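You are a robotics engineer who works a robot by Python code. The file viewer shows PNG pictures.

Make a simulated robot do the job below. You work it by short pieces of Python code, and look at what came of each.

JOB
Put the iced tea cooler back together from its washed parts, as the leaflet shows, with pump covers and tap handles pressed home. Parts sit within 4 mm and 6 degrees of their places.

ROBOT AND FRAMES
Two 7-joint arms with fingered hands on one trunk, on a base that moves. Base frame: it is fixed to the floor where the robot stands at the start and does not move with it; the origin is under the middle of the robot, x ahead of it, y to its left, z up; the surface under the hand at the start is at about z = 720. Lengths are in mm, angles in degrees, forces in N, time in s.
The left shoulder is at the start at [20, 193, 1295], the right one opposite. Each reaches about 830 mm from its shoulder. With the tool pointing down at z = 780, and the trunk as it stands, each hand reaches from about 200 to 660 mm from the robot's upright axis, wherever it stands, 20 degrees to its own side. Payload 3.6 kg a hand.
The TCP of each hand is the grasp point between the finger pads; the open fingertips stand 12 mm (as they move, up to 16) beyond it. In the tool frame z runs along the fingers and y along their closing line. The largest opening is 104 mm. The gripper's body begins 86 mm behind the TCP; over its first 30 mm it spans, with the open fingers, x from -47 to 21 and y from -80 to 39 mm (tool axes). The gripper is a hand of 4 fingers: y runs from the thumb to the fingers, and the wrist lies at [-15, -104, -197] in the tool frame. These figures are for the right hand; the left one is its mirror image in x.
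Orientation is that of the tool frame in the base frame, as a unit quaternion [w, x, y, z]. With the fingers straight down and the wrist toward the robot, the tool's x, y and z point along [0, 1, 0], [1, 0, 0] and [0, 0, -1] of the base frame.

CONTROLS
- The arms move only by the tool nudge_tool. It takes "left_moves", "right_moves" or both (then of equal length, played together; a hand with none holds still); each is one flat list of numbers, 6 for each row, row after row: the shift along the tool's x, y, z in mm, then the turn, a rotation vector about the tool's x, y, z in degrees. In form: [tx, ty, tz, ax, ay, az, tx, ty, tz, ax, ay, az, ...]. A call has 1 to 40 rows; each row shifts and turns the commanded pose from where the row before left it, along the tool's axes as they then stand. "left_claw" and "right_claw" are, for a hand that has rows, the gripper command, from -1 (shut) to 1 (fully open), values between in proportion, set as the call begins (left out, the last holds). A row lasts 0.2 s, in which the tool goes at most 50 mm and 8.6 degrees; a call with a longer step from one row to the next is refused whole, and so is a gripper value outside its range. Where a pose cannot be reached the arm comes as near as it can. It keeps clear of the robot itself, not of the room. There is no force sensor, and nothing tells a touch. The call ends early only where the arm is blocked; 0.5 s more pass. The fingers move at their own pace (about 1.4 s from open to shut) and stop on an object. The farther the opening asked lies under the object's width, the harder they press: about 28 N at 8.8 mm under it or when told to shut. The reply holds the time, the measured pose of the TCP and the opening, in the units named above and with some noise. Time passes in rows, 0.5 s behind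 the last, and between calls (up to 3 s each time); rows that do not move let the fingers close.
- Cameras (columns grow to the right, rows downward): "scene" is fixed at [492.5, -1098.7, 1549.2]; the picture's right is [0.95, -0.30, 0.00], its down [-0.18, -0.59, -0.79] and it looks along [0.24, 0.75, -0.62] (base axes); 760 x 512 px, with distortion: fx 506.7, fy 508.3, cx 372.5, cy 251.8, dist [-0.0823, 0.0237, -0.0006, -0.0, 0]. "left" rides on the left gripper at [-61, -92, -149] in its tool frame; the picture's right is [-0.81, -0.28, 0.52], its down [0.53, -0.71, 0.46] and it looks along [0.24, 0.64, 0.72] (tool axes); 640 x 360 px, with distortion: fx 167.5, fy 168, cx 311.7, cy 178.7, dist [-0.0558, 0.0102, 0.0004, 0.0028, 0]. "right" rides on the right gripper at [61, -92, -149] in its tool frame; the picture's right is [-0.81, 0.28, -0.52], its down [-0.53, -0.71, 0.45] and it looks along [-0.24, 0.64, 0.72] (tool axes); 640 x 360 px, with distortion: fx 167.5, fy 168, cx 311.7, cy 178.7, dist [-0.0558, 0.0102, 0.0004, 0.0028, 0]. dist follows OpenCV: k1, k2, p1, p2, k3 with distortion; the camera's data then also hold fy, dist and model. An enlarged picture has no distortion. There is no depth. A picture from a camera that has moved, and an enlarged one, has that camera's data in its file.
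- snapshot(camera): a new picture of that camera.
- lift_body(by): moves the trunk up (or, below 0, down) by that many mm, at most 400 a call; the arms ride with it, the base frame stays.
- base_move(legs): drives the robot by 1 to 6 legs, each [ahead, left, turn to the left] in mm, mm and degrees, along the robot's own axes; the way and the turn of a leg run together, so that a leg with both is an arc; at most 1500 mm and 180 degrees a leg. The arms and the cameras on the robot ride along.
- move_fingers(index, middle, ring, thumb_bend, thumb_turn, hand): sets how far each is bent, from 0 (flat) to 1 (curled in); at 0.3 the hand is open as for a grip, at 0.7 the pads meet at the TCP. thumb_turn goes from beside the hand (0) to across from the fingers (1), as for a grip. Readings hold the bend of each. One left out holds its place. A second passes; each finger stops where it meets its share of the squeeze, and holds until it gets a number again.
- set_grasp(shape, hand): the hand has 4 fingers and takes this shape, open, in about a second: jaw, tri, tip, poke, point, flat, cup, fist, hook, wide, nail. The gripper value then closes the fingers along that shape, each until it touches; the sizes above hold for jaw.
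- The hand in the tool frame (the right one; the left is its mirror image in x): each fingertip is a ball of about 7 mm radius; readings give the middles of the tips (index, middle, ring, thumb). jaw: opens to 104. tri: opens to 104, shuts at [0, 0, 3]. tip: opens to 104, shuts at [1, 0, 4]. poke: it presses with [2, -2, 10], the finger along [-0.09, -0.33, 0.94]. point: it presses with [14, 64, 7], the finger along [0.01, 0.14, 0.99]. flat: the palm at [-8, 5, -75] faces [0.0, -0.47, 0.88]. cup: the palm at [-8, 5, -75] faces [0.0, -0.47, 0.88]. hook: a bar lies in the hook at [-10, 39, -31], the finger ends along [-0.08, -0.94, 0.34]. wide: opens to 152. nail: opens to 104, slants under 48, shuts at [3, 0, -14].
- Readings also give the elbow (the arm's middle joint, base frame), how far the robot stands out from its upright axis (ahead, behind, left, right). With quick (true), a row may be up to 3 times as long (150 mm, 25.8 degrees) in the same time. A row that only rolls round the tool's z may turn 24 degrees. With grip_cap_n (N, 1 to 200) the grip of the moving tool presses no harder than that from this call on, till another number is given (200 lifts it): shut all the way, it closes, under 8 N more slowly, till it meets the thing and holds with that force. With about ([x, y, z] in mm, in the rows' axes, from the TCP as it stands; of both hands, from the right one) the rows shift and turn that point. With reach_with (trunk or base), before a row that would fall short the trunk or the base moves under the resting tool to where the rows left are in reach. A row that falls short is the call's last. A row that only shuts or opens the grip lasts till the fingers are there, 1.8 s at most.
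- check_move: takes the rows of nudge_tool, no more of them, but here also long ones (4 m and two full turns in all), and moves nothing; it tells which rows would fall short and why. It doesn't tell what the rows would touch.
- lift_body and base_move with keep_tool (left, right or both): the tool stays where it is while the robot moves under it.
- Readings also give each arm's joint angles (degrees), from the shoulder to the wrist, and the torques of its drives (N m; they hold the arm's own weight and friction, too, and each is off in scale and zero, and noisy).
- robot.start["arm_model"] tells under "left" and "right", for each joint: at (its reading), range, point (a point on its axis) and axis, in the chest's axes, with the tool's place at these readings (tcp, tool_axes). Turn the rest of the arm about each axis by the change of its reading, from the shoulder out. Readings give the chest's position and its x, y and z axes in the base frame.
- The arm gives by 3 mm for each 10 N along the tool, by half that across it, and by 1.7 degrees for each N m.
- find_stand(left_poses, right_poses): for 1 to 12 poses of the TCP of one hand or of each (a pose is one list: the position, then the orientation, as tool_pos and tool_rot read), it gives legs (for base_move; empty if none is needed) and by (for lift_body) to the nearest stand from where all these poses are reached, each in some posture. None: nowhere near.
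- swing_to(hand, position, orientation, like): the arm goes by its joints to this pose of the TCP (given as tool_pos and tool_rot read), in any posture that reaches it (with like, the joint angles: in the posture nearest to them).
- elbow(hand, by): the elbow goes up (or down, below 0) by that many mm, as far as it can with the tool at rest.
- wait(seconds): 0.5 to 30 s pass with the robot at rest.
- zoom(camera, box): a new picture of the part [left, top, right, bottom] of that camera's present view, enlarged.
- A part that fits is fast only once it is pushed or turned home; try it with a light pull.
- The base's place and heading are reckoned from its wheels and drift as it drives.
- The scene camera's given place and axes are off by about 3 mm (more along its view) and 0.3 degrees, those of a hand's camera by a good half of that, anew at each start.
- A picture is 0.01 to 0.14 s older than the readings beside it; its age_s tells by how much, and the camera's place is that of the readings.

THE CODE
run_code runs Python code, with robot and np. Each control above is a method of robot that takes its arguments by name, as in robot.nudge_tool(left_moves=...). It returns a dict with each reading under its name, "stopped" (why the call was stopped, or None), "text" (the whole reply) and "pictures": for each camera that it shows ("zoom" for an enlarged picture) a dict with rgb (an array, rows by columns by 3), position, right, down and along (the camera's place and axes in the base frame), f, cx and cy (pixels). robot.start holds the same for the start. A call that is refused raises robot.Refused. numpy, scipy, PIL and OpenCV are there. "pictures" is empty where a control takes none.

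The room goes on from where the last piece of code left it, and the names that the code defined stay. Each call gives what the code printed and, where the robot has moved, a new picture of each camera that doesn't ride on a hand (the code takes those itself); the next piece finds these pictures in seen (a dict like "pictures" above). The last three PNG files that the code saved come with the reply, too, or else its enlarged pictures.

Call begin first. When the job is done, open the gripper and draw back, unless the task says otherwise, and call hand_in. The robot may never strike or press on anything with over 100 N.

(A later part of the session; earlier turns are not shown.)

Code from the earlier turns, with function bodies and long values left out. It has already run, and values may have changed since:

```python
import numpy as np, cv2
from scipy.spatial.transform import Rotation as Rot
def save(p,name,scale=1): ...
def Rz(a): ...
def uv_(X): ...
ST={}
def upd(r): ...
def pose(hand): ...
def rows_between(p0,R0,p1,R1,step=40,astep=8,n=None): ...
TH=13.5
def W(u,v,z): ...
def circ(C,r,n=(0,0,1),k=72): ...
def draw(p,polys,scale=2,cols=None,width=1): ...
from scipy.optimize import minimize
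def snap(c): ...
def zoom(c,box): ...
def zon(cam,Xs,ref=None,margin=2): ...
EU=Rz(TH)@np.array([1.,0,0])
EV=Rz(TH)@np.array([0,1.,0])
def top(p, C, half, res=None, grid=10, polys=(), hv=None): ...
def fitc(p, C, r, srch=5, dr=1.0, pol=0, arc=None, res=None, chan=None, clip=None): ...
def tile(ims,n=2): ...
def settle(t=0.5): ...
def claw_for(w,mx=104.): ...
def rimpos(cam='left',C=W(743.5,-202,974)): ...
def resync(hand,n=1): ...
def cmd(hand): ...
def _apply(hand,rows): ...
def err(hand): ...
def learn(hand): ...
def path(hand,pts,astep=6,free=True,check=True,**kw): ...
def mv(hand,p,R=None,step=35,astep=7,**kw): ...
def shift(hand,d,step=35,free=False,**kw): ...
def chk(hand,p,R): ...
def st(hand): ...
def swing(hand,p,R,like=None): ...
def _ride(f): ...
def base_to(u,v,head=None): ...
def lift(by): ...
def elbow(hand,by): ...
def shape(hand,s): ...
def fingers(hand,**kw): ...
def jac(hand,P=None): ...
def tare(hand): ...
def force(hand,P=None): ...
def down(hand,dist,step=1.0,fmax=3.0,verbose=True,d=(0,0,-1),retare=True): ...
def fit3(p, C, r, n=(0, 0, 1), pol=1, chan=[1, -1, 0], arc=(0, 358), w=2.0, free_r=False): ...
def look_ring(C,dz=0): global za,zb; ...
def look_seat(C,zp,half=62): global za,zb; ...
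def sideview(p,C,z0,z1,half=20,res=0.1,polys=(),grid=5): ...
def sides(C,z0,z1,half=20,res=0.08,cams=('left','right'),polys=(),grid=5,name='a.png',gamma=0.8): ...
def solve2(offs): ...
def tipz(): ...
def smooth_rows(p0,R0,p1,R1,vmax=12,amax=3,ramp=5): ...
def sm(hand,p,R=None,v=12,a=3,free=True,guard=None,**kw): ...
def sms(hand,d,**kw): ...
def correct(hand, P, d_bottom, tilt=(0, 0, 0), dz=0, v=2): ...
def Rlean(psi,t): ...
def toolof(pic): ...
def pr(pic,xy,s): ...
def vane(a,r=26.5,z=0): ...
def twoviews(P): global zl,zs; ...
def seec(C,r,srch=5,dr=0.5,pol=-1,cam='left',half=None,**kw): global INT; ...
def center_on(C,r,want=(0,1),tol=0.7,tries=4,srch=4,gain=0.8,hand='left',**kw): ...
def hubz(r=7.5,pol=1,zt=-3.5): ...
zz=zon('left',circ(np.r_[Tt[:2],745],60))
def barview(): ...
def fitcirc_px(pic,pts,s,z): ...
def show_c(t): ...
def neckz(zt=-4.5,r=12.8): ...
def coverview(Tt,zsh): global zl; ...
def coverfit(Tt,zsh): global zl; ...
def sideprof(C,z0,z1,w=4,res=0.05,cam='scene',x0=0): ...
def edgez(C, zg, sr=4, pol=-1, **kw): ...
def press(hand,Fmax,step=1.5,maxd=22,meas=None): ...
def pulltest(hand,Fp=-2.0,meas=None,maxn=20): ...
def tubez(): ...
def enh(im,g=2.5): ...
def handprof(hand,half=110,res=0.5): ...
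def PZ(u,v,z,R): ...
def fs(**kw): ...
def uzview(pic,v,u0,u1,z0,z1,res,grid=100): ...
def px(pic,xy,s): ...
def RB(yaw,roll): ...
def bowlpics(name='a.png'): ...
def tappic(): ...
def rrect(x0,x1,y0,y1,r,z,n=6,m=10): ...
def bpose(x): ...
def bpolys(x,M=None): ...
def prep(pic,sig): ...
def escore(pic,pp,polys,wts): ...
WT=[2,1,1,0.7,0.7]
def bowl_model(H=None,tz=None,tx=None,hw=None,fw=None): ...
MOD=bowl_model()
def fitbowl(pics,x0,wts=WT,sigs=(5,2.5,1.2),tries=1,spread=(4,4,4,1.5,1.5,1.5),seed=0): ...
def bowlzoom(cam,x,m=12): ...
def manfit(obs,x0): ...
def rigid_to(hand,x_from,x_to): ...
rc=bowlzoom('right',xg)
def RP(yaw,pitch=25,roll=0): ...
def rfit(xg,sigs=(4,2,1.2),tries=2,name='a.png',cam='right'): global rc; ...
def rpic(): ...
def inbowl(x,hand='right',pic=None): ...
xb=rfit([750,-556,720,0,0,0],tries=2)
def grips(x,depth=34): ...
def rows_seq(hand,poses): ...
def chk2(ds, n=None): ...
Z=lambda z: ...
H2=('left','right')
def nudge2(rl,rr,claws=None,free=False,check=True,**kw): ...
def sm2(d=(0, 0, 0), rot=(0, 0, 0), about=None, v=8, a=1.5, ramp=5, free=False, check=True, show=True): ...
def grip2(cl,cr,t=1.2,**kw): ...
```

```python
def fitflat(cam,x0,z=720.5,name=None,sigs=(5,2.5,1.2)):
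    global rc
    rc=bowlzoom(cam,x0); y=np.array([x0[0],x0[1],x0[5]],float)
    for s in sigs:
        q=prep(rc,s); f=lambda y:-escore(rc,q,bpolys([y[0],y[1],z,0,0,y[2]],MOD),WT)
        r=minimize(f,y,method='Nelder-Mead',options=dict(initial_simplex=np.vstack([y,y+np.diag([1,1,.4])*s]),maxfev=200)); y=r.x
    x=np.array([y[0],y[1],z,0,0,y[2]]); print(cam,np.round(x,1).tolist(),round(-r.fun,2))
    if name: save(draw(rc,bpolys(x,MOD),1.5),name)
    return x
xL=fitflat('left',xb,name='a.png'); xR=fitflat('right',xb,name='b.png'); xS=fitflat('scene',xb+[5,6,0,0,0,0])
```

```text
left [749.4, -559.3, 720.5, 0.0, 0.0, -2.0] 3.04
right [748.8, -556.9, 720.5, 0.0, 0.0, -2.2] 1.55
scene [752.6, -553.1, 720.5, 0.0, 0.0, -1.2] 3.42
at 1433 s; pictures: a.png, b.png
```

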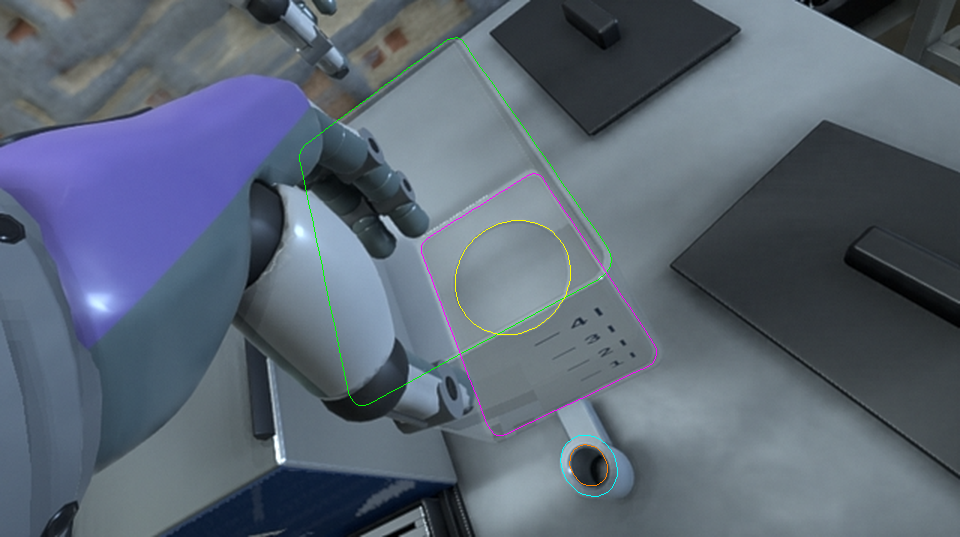

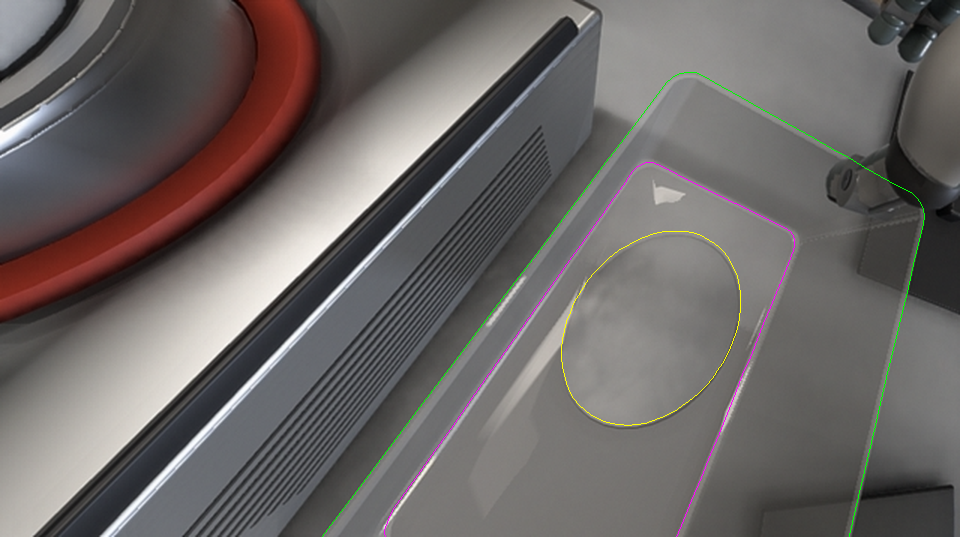

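```python
xb=np.array([749.0,-558.2,720.5,0,0,-2.0])
(gl,Rl),(gr,Rr)=grips(xb,42); gl=gl-Rl[:,1]*0.7; gr=gr-Rr[:,1]*0.7
def both_to(pl,Rl,pr_,Rr,n=None,step=8,**kw):
    n=n or max(2,int(np.ceil(max(np.linalg.norm(pl-cmd('left')[0]),np.linalg.norm(pr_-cmd('right')[0]))/step)))
    return nudge2(rows_between(*cmd('left'),pl,Rl,n=n),rows_between(*cmd('right'),pr_,Rr,n=n),**kw)
both_to(gl+Z(60),Rl,gr+Z(60),Rr,free=True)
tare('left'); tare('right'); both_to(gl,Rl,gr,Rr,free=True); print(uv_(force('left')),uv_(force('right'))); st('left'); st('right')
tare('left'); tare('right')
grip2(claw_for(16),claw_for(16),t=1.0); print(uv_(force('left')),uv_(force('right')))
grip2(-1,-1,t=1.6,grip_cap_n=14); print(uv_(force('left')),uv_(force('right')))
def hp():
    return [enh(zoom('left',[250,100,430,260])['rgb'],1.8)[:,80:560],enh(zoom('right',[210,100,390,260])['rgb'],1.8)[:,80:560]]
I0=hp()
sm2(Z(20),v=3); print(uv_(force('left')),uv_(force('right'))); print(ST['left_fingertips'],ST['right_fingertips'])
I1=hp(); save(tile(I0+I1,2),'a.png',1.3)
```

```text
[1.3 1.5 9.1] [ 0.2 -2.   8.3]
left [ 630.5 -555.   867.5] err [ 1.6 -0.9  4.1] [ 0.1 -0.3 -0.1] w 55.5 q [  79   -2 -110   88   29  -79  106] elb [ 538 -265 1162]
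right [ 837.2 -560.   868.4] err [1.4 1.1 5. ] [-0.1 -0.4 -0.1] w 56.0 q [ 73  28 -84  68  36 -50  60] elb [ 508 -733 1157]
L 14.6 [[-9.0, 15.5, 3.7], [9.7, 15.6, 4.8], [24.2, -8.1, -55.2], [-0.4, -16.8, 2.4]] 
R 16.3 [[8.3, 14.9, 4.2], [-9.5, 15.1, 4.0], [-24.8, -7.3, -55.8], [0.0, -16.5, 3.0]]
[-2.9  0.4  1.7] [ 0.1  0.8 -0.1]
L 0.0 [[-9.1, 4.9, 4.0], [9.8, 5.2, 2.9], [26.4, -3.8, -64.8], [-0.6, -8.1, 2.9]] 
R 0.1 [[7.6, 5.1, 4.2], [-10.4, 5.2, 3.7], [-25.1, -4.1, -65.3], [-0.3, -8.0, 2.1]]
[-2.2 -0.6 -3.9] [-1.2  1.3 -2.7]
n 12 dt 2.6 L [ 629.6 -552.5  881.7] [ 0.8  1.5 -1.7] [  81   -1 -108   91   30  -81  105] R [ 837.3 -560.   883.7] [1.5 1.1 0.3] [ 74  29 -83  70  36 -52  60]
[  0.1  -0.7 -11.7] [ -0.6   1.4 -11. ]
[[-8.8, 6.1, 3.8], [8.8, 6.2, 2.0], [26.1, -3.8, -66.1], [0.5, -6.4, 2.0]] [[7.6, 5.1, 4.2], [-10.2, 5.1, 4.4], [-25.1, -4.1, -65.3], [-0.3, -8.0, 2.1]]
at 1444 s; pictures: scene, a.png
```

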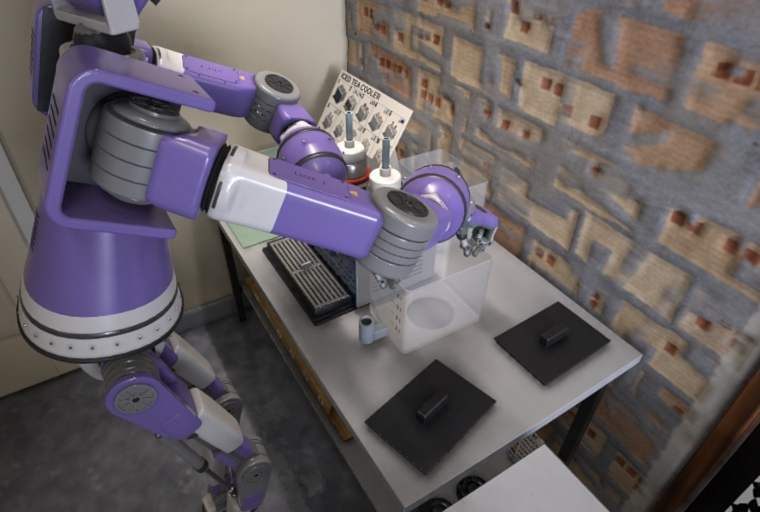

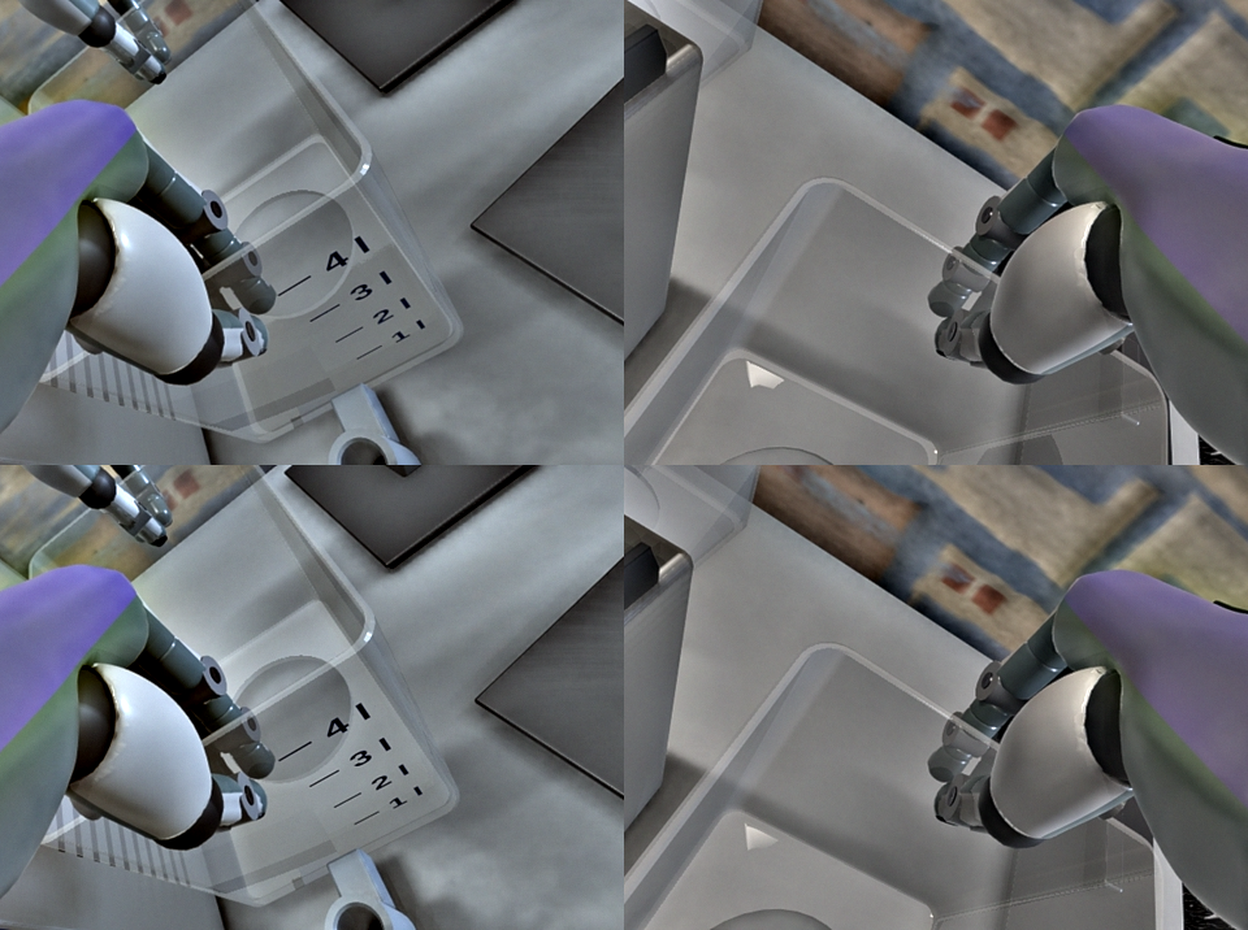

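```python
def marks():
    a=zoom('left',[300,150,380,210]); b=zoom('right',[230,115,310,175]); return a['rgb'],b['rgb']
def shiftof(a,b,box):
    l,t,r,bt=box; g=lambda i:enh(i,3).mean(2).astype(np.float32)
    T=g(a)[t:bt,l:r]; res=cv2.matchTemplate(g(b),T,cv2.TM_CCOEFF_NORMED); _,s,_,(x,y)=cv2.minMaxLoc(res); return (x-l,y-t,round(s,2))
M0=marks(); save(tile([enh(m,2) for m in M0],2),'b.png')
log=[]
def creep(tag=''):
    M=marks(); print(tag,round(ST['clock']),'L',shiftof(M0[0],M[0],(300,90,480,260)),'R',shiftof(M0[1],M[1],(150,60,420,200))); return M
settle(10); creep('wait')
sm2(W(0,25,10),v=10,show=False); sm2(W(-30,-25,0),v=10,show=False); sm2(W(30,0,-10),v=10,show=False); creep('moves')
settle(25); M1=creep('wait'); print(ST['left_fingertips'],ST['right_fingertips'])
I2=hp(); save(tile(I1+I2,2),'a.png',1.3)
```

```text
wait 1454 L (-3, 2, 0.92) R (0, -1, 1.0)
moves 1460 L (-2, 4, 0.84) R (-2, -1, 1.0)
wait 1485 L (2, 1, 0.84) R (-2, -1, 1.0)
[[-10.0, 4.7, 4.7], [8.2, 5.9, 3.1], [26.1, -3.8, -66.1], [1.0, -8.6, 2.8]] [[7.9, 4.4, 4.8], [-8.6, 4.8, 4.5], [-25.1, -4.1, -65.3], [-1.1, -7.7, 2.8]]
at 1485 s; pictures: scene, b.png, a.png
```

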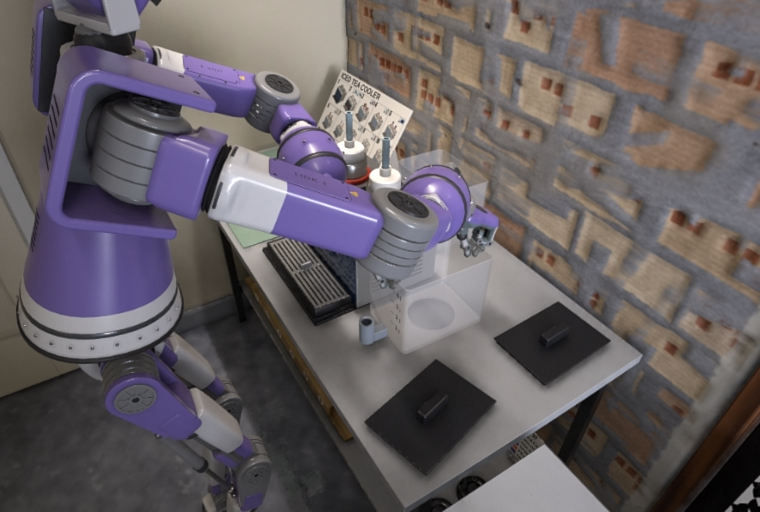

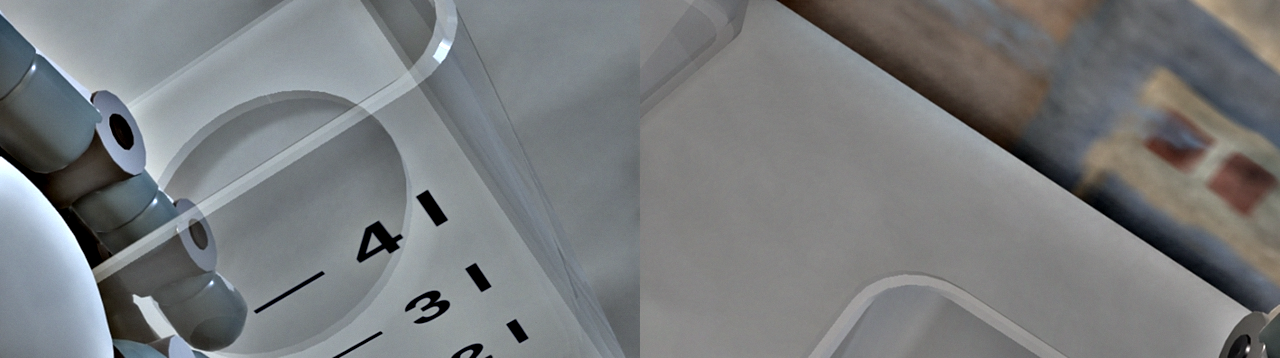

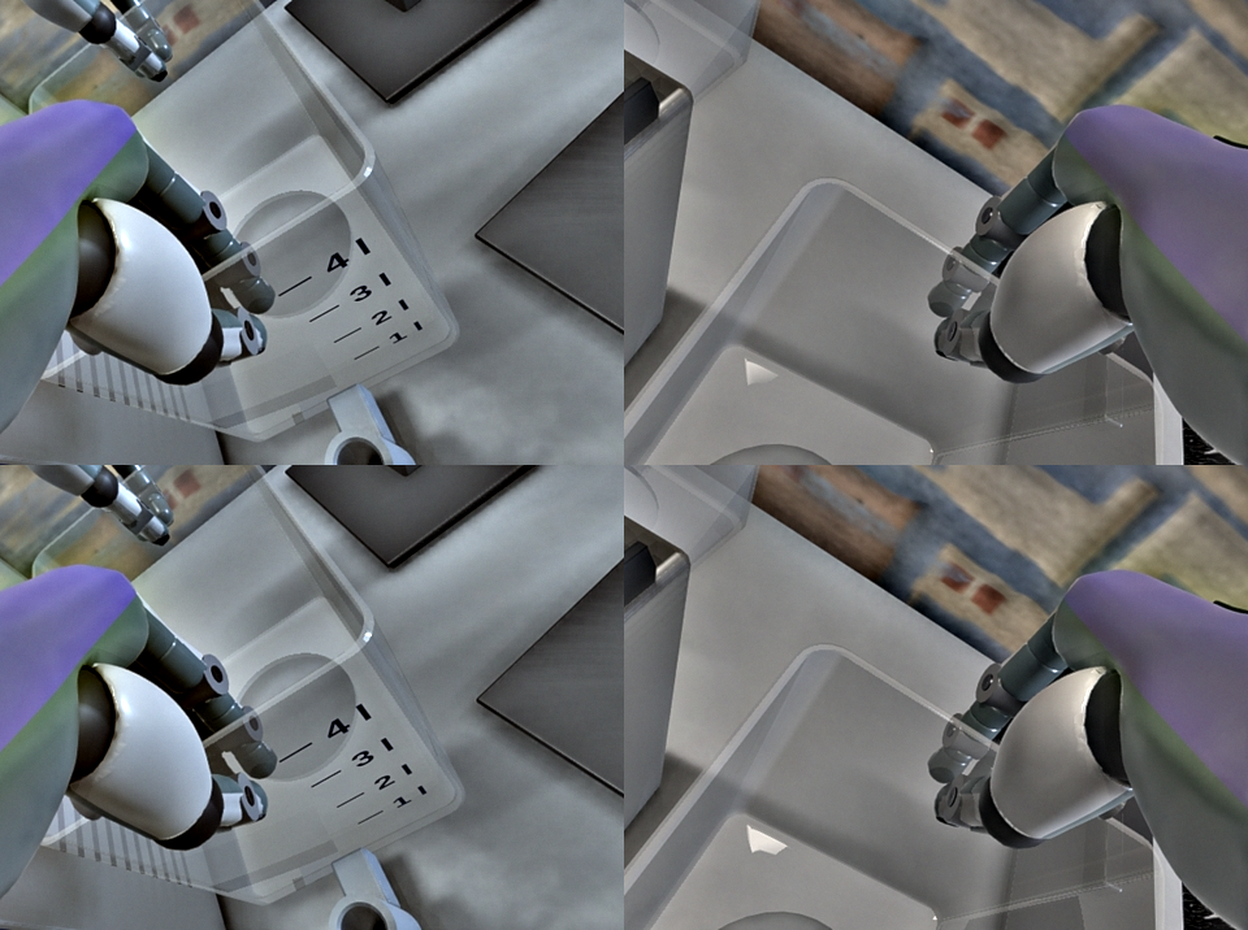

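```python
def creep(tag=''):
    M=marks(); a=shiftof(M0[0],M[0],(350,170,470,300)); b=shiftof(M0[1],M[1],(210,255,360,325)); print(tag,round(ST['clock']),'L',a,'R',b)
    return max(abs(a[0]),abs(a[1]),abs(b[0]),abs(b[1]))
creep()
xs=rfit([753,-553,736,0,0,-1.2],cam='scene',sigs=(3,1.5),tries=2,name='b.png')
for k in range(4):
    sm2(Z(91),v=9); e=creep()
    if e>40: print('creeping'); break
I3=hp(); save(tile(I2+I3,2),'a.png',1.2)
```

```text
1485 L (1, 2, 0.92) R (-6, 3, 0.96)
bowl [753.7, -551.8, 732.7, -0.5, -0.0, -2.0] 2.9
lowest 732.0
n 16 dt 3.7 L [ 629.2 -554.8  974. ] [ 0.4 -0.7 -0.4] [  89    1 -100  101   38  -90  102] R [ 835.9 -561.7  975.3] [ 0.1 -0.5  0.9] [ 82  34 -80  81  43 -63  58]
 1488 L (1, 2, 0.92) R (-8, 3, 0.38)
n 16 dt 4.1 L [ 629.1 -554.6 1065.2] [ 0.3 -0.5 -0.2] [ 97   1 -91 105  48 -98  99] R [ 836.  -559.3 1065. ] [ 0.3  1.8 -0.4] [ 90  35 -77  86  50 -72  55]
 1493 L (1, 2, 0.89) R (-7, 3, 0.67)
n 16 dt 3.5 L [ 628.1 -554.2 1155.6] [-0.7 -0.2 -0.8] [ 108    1  -84  104   60 -101   97] R [ 834.6 -560.9 1157.7] [-1.2  0.2  1.3] [ 99  35 -73  86  57 -81  51]
 1496 L (1, 3, 0.9) R (-11, 3, 0.64)
n 16 dt 3.6 L [ 628.4 -553.3 1247.3] [-0.4  0.8 -0.1] [122   1 -81  98  74 -99  93] R [ 835.3 -560.4 1248.5] [-0.5  0.8  1.1] [108  31 -70  79  62 -88  46]
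 1500 L (2, 2, 0.92) R (-11, 4, 0.69)
at 1500 s; pictures: scene, b.png, a.png
```

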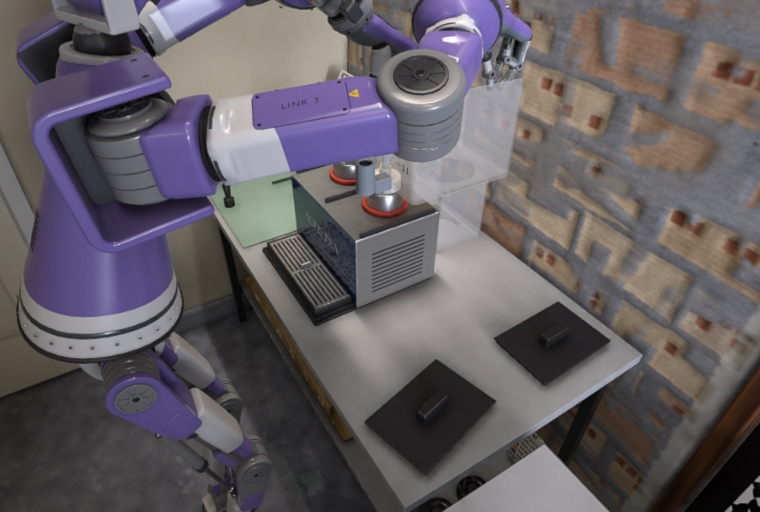

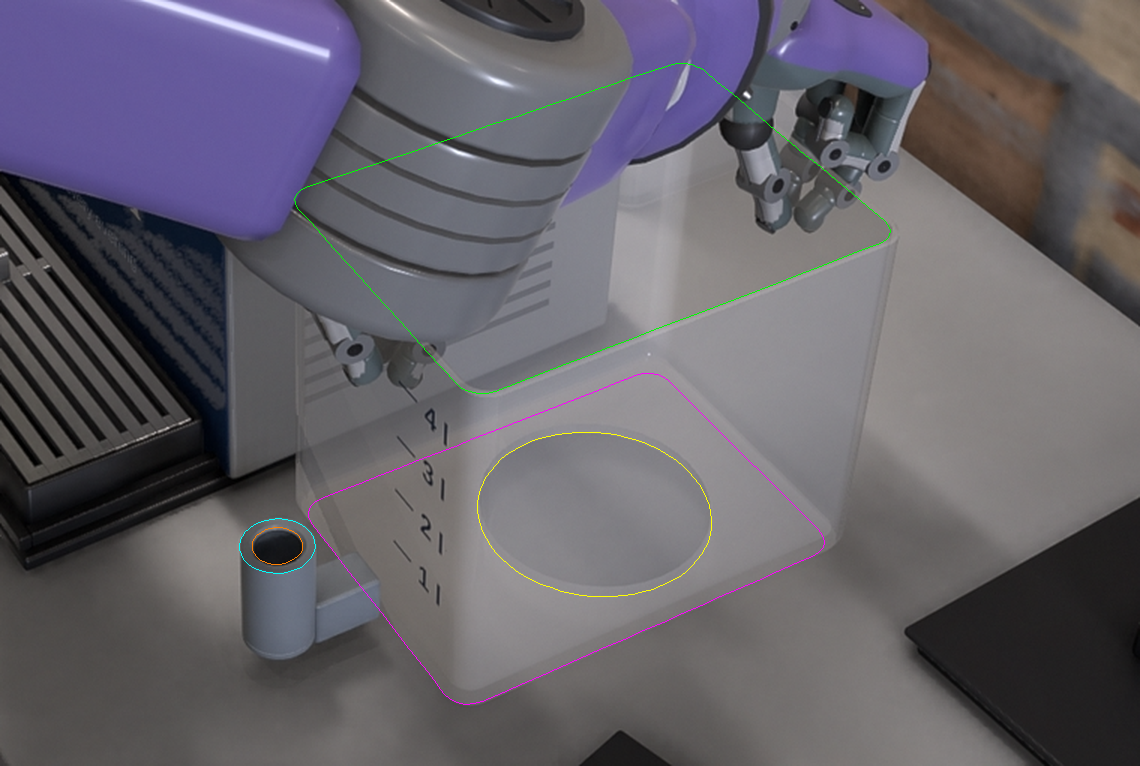

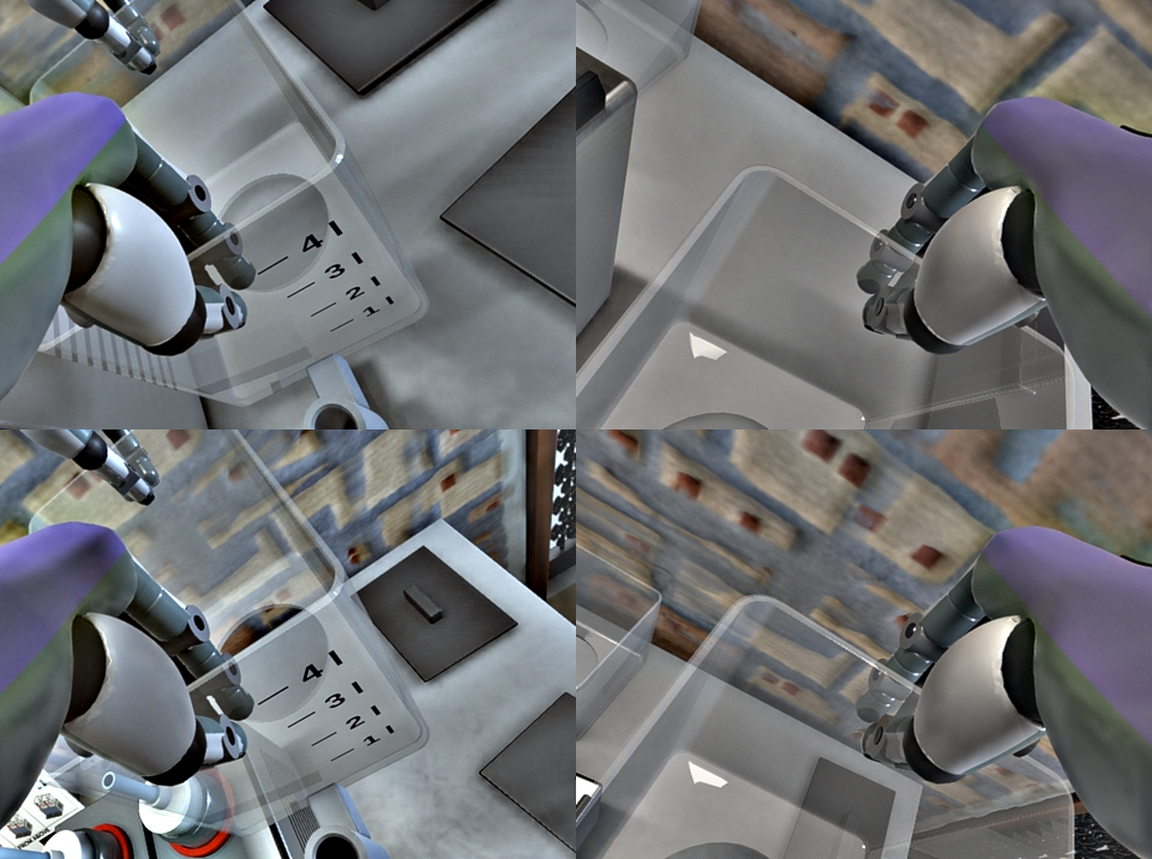

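```python
chk2([Z(22),W(0,200,22),W(0,200,-180)])
sm2(Z(22),v=6); creep()
base_to(233,-257); st('left'); st('right'); creep('base')
pl,pr_=cmd('left')[0],cmd('right')[0]; ax=(pr_-pl)/np.linalg.norm(pr_-pl); hole=pl+ax*120.2; yaw=np.degrees(np.arctan2(ax@EV,ax@EU)); print(uv_(hole),yaw)
tgt=W(745.5-3.5,-201-5,hole[2]); print(uv_(tgt-hole))
sm2(tgt-hole,rot=(0,0,-0.3-yaw),about=hole,v=8); creep('moved')
xg=[742,-206,hole[2]-148,0,0,-0.3]
xL=rfit(xg,cam='left',sigs=(3,1.5),tries=2,name='a.png'); 
pR=snap('right'); save(draw(pR,bpolys(xg,MOD),2),'b.png')
```

```text
10 rows: every row is in reach
n 9 dt 2.1 L [ 627.9 -551.5 1267.4] [-0.9  2.6 -2. ] [127   2 -82  96  78 -97  92] R [ 835.8 -561.1 1269.7] [0.  0.  0.3] [111  30 -70  76  64 -89  44]
 1502 L (3, 4, 0.93) R (-7, 2, 0.7)
base [ 230.2 -259. ] 13.9
left [ 629.1 -392.4 1267.5] err [-0.9  2.6 -2. ] [ 0.1 -0.1  0.1] w 0.3 q [127   2 -82  96  78 -97  91] elb [ 534  -85 1427]
right [ 835.8 -398.6 1269.5] err [0.  0.  0.3] [-0.1 -0.2 -0.3] w 0.1 q [111  30 -70  76  64 -89  44] elb [ 534 -586 1345]
base 1504 L (3, 5, 0.86) R (-3, 1, 0.7)
[ 750.2 -397.1 1269.3] -1.0268623560324177
[ -8.2 191.1   0. ]
n 29 dt 6.2 L [ 619.4 -201.6 1268.5] [-2.4  3.8 -1. ] [125  37 -78 124  82 -98  84] R [ 827.7 -204.9 1268.7] [ 0.1  1.6 -0.5] [114   2 -73  59  59 -91  55]
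moved 1510 L (-1, 1, 0.79) R (-6, 6, 0.74)
bowl [739.4, -203.8, 1119.8, -0.4, -0.3, -2.1] 2.87
lowest 1118.8
at 1510 s; pictures: scene, a.png, b.png
```

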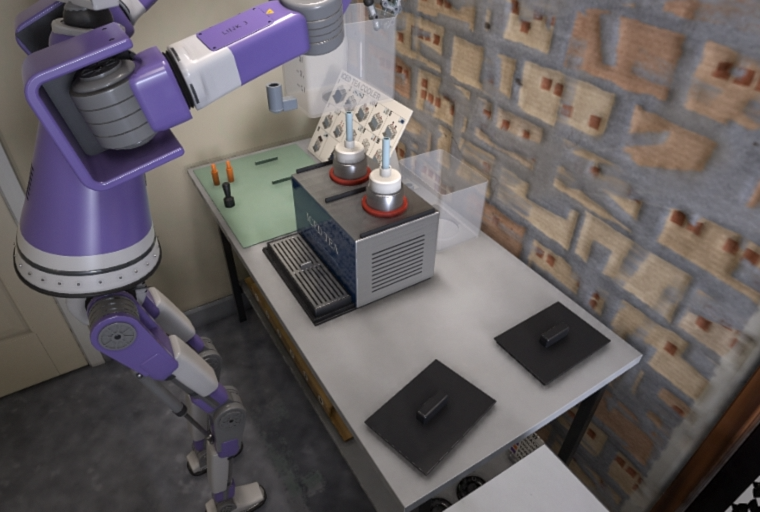

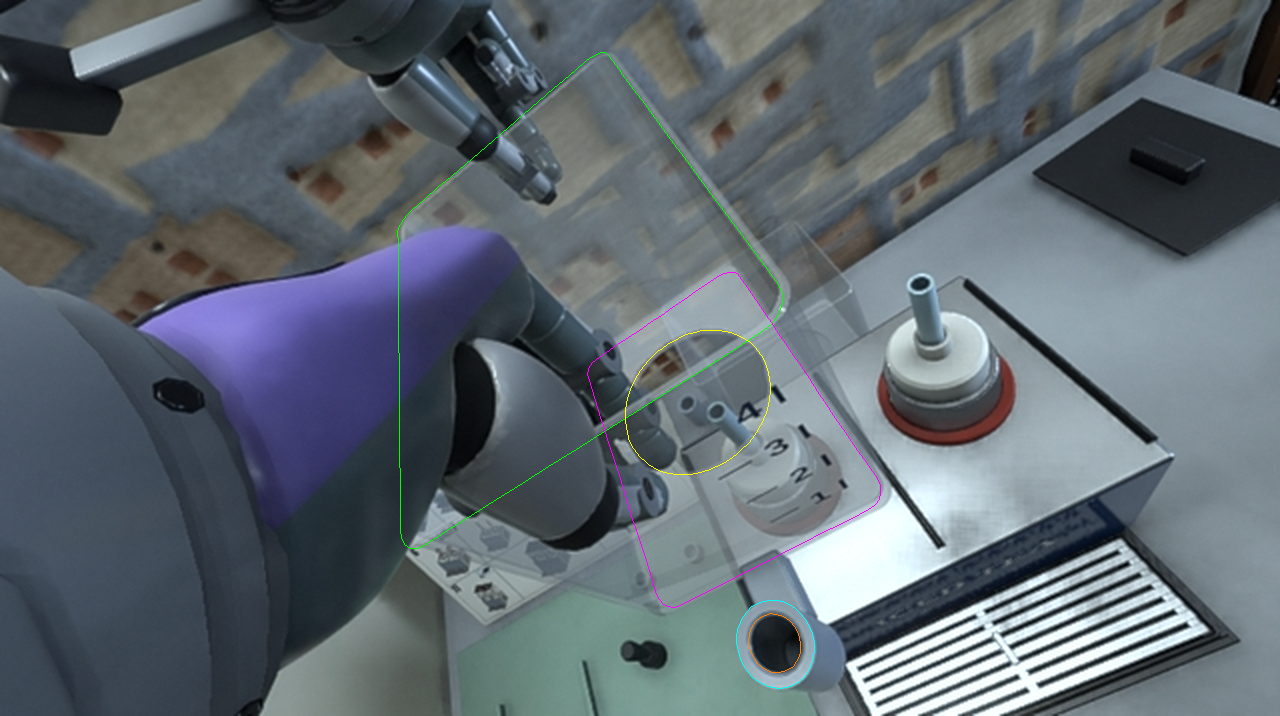

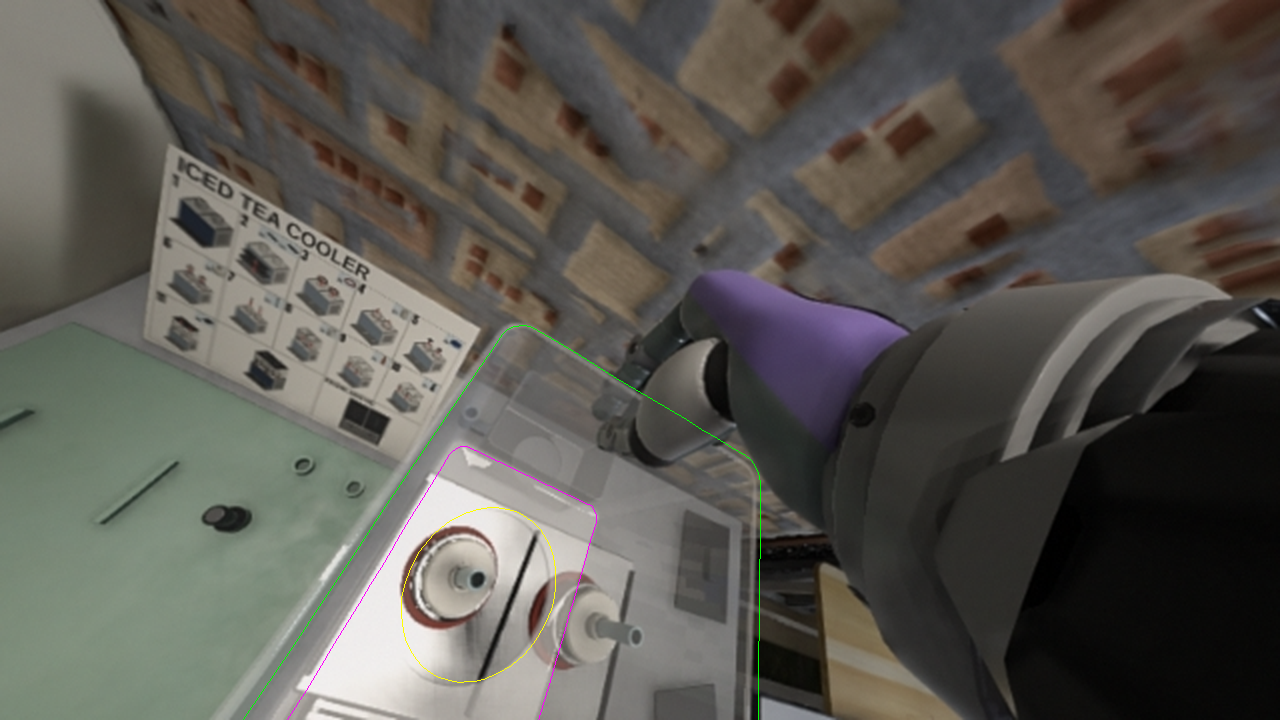

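```python
sm2(Z(-95),v=8); creep()
def floorview(zf,T,name='a.png'):
    global zz
    zz=zon('right',np.vstack([circ(np.r_[T[:2],zf],70),circ(np.r_[T[:2],921],90)]))
    ze=dict(zz); ze['rgb']=enh(zz['rgb'],1.8)
    c,r_,s=fitc(ze,np.r_[T[:2],zf+2],53.7,9,0.8,pol=0); print('hole',uv_(c),round(r_,2),round(s,2))
    c1,r1,s1=fitc(ze,np.r_[T[:2],1001.5],32,9,0.5,pol=0); print('cover',uv_(c1),round(r1,2),round(s1,2))
    c2,r2,s2=fitc(ze,np.r_[T[:2],1087.3],6,12,0.3,pol=1); print('tube',uv_(c2),round(r2,2),round(s2,2))
    save(draw(ze,[circ(c,r_),circ(c1,r1),circ(c2,r2)],2),name); return c,c1,c2
T0=W(742,-206,0)
floorview(1025,T0)
xs=rfit([745,-201,1025,0,0,0],cam='scene',sigs=(3,1.5),tries=2,name='b.png')
```

```text
n 17 dt 3.8 L [ 619.8 -201.8 1174.4] [-2.   3.6 -0.1] [115  38 -86 132  68 -93  91] R [ 828.6 -206.5 1173. ] [ 0.9 -0.1 -1.2] [104   6 -77  69  54 -85  62]
 1514 L (3, 3, 0.62) R (-8, 4, 0.68)
hole [ 737.4 -206.  1027. ] 53.97 0.43
cover [ 743.6 -200.4 1001.5] 32.54 0.35
tube [ 743.9 -206.6 1087.3] 5.91 0.91
bowl [738.8, -196.4, 1027.2, 0.1, 0.7, 0.6] 2.48
lowest 1026.1
at 1514 s; pictures: scene, a.png, b.png
```

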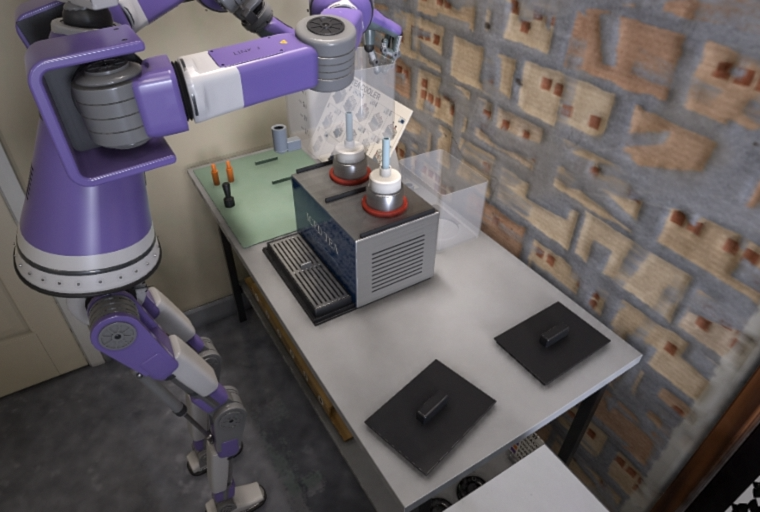

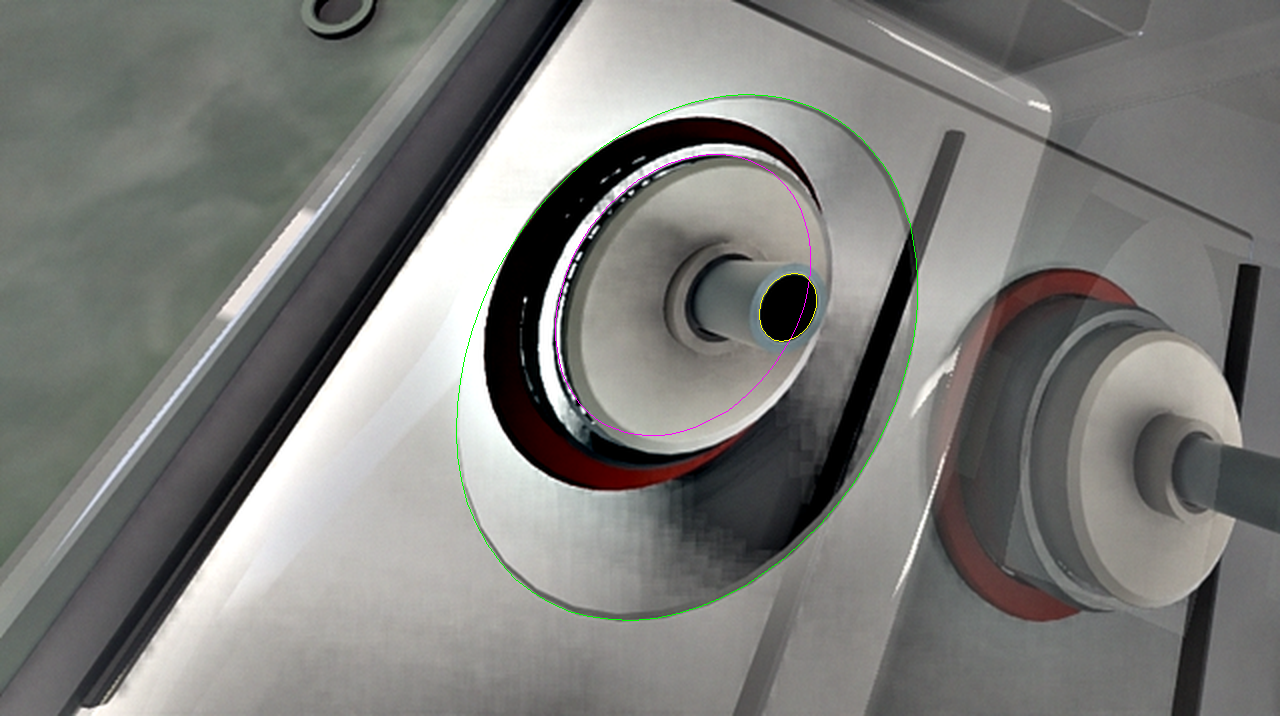

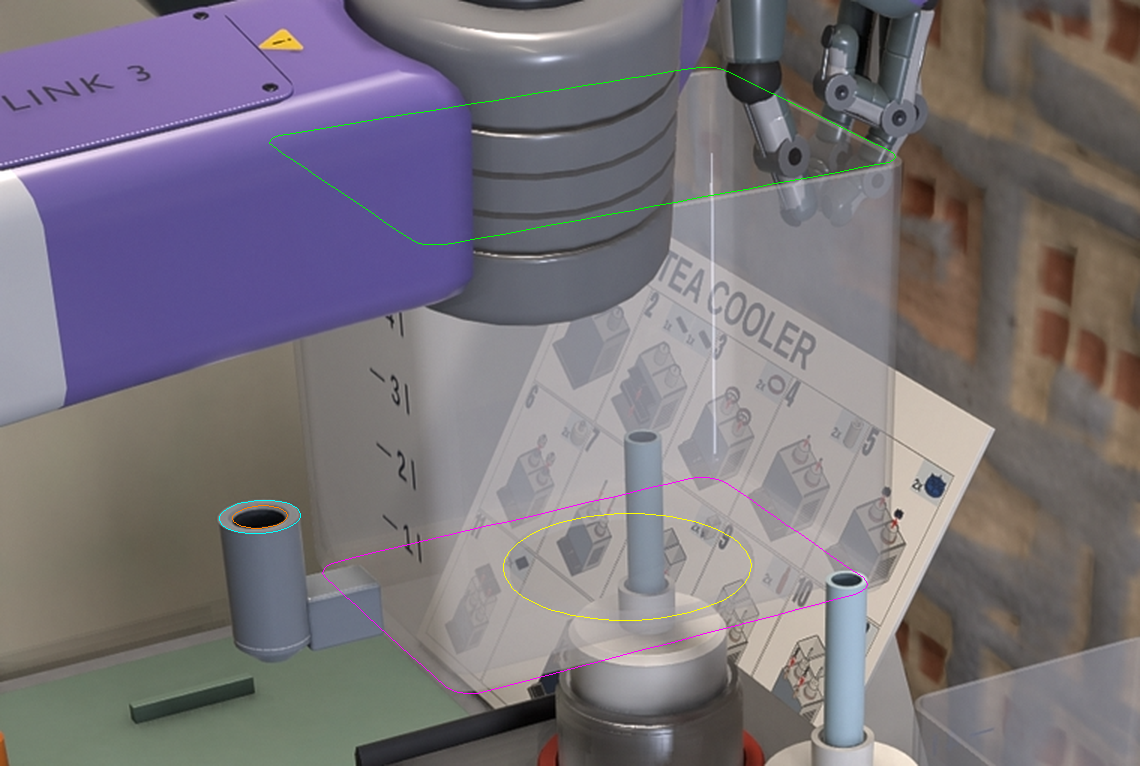

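```python
sm2(W(6.2,-0.5,0),v=2,show=False); tare('left'); tare('right')
sm2(Z(-42),v=5); print(uv_(force('left')),uv_(force('right'))); tare('left'); tare('right')
sm2(Z(-40),v=5); print(uv_(force('left')),uv_(force('right'))); creep()
def railview(T,zf,name='a.png'):
    ims=[]
    for cam in ('right','left'):
        ref=snap(cam); P=np.array([np.r_[T[:2],0]+W(u,v,z) for u in (-130,100) for v in (-90,90) for z in (zf,)]); zz=zon(cam,P,ref); zz['rgb']=enh(zz['rgb'],1.8)
        ims.append(top(zz,np.r_[T[:2],zf]+W(-15,0,0),125,0.33,10,hv=95))
    save(tile(ims,2),name,1.2)
T0=W(743.8,-206.5,0); railview(T0,938)
zz=zon('right',circ(np.r_[T0[:2],935],70)); ze=dict(zz); ze['rgb']=enh(zz['rgb'],1.5)
c,r_,s=fitc(ze,np.r_[T0[:2],945],53.7,5,0.5,pol=0); print('hole',uv_(c),r_,s)
c1,r1,s1=fitc(zz,np.r_[T0[:2],925],52.8,5,0.5,pol=-1,chan=[1,-.5,-.5]); print('gasket',uv_(c1),r1,s1)
save(draw(ze,[circ(c,r_),circ(c1,r1)],2),'b.png')
```

```text
n 14 dt 3.3 L [ 625.6 -202.2 1132.7] [-2.4  3.6  0.2] [110  38 -90 133  60 -91  93] R [ 833.4 -207.8 1130.7] [-0.4 -0.9 -1.5] [100   6 -80  68  52 -81  63]
[-2.9  0.7  1.2] [ 2.1 -0.3 -1.1]
n 13 dt 2.9 L [ 626.2 -202.2 1090.8] [-1.8  3.7 -1.7] [106  38 -95 133  53 -89  95] R [ 833.1 -207.6 1091.3] [-0.7 -0.7 -0.9] [ 97   7 -81  69  48 -79  65]
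[ 3.4 -1.1 -3.5] [-0.4  0.7 -0.8]
 1522 L (0, 9, 0.65) R (-7, 2, 0.66)
hole [ 745.2 -206.6  945. ] 52.834658123893256 0.36938034148735943
gasket [ 744.2 -207.5  925. ] 52.849958680177885 0.614311616900779
at 1522 s; pictures: scene, a.png, b.png
```

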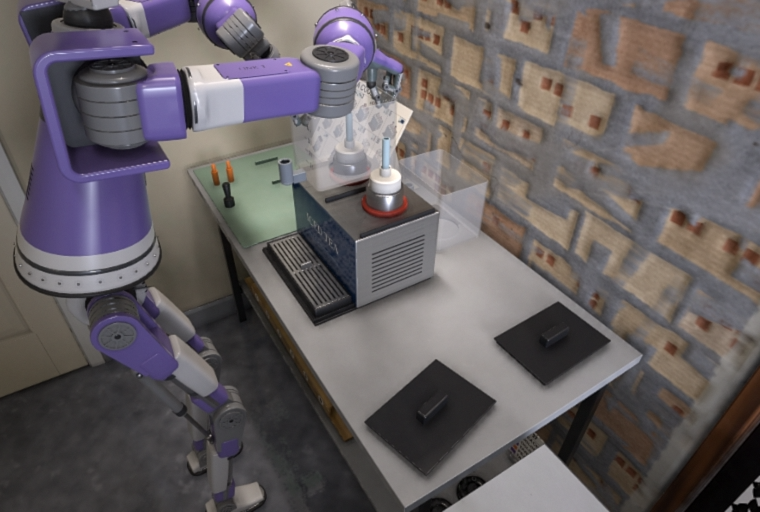

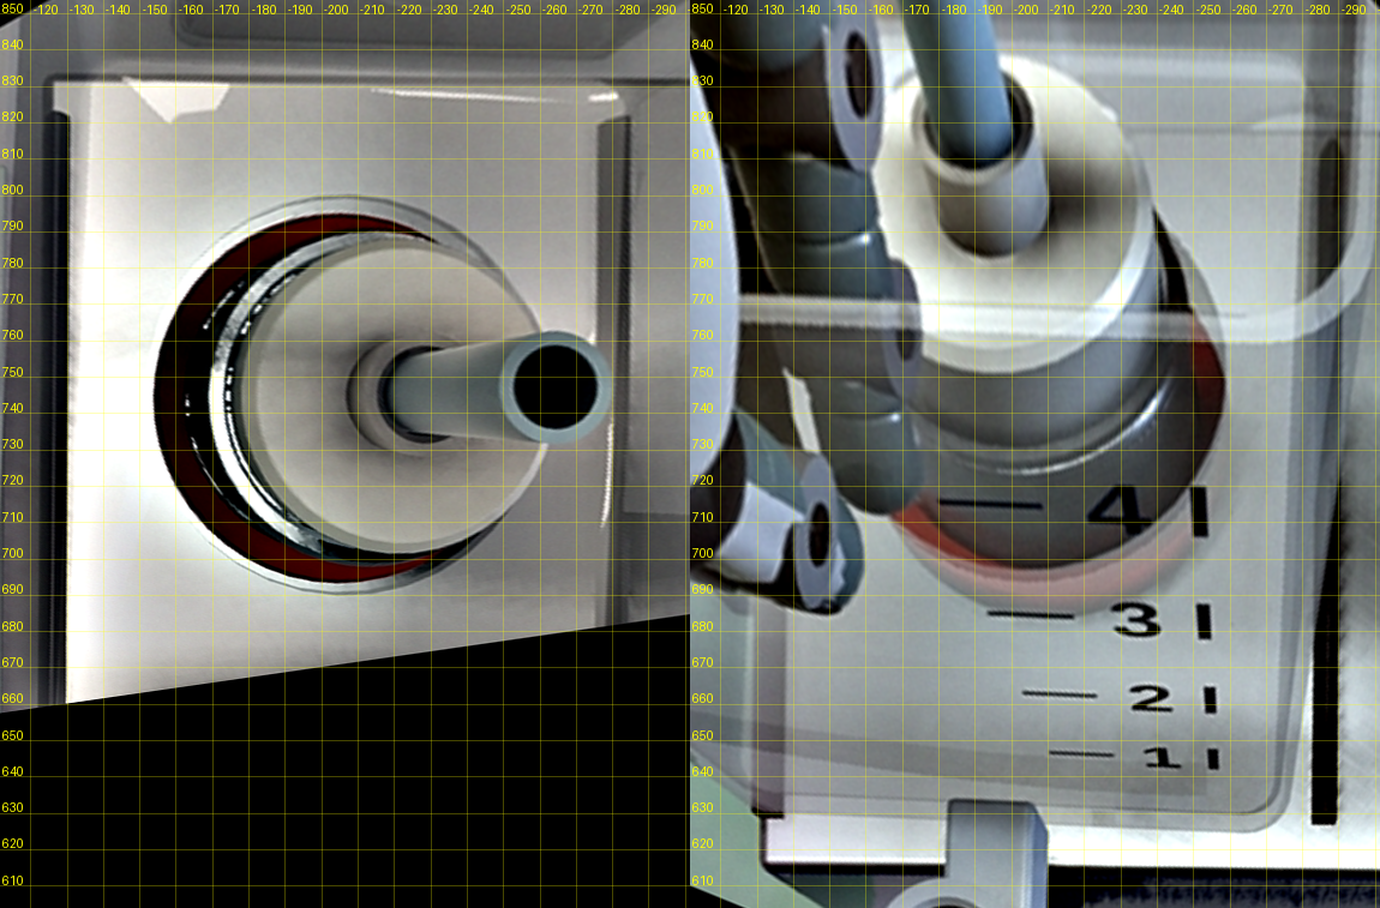

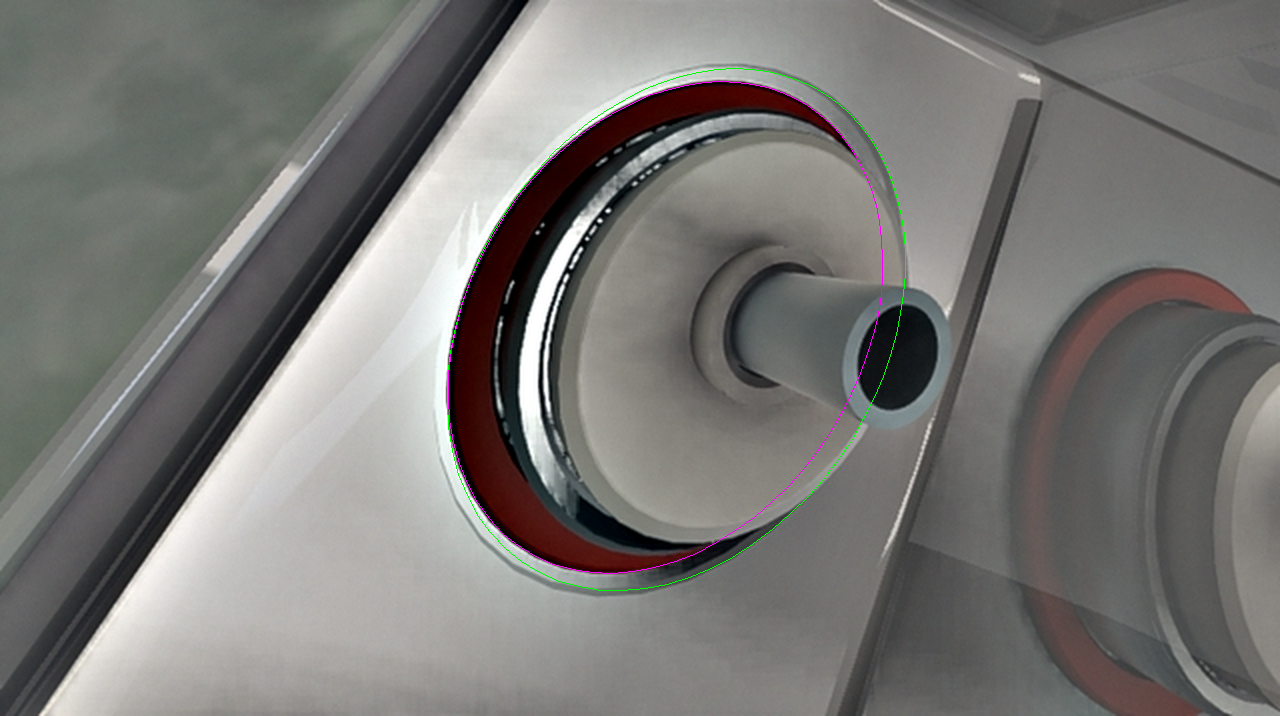

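```python
sm2(W(-0.5,-2.0,-8),rot=(0,0,1.9),about=W(744.5,-206,1000),v=2,a=0.6); creep()
railview(T0,933)
zz=zon('right',circ(np.r_[T0[:2],930],70)); ze=dict(zz); ze['rgb']=enh(zz['rgb'],1.5); save(ze,'b.png',2)
```

```text
n 10 dt 2.3 L [ 626.4 -207.8 1083.6] [-1.2  4.  -0.9] [105  36 -95 132  52 -91  98] R [ 834.4 -206.1 1081.9] [ 1.1 -0.1 -2.3] [ 96   7 -82  69  48 -77  63]
 1524 L (-1, 8, 0.65) R (-6, 4, 0.66)
at 1524 s; pictures: scene, a.png, b.png
```

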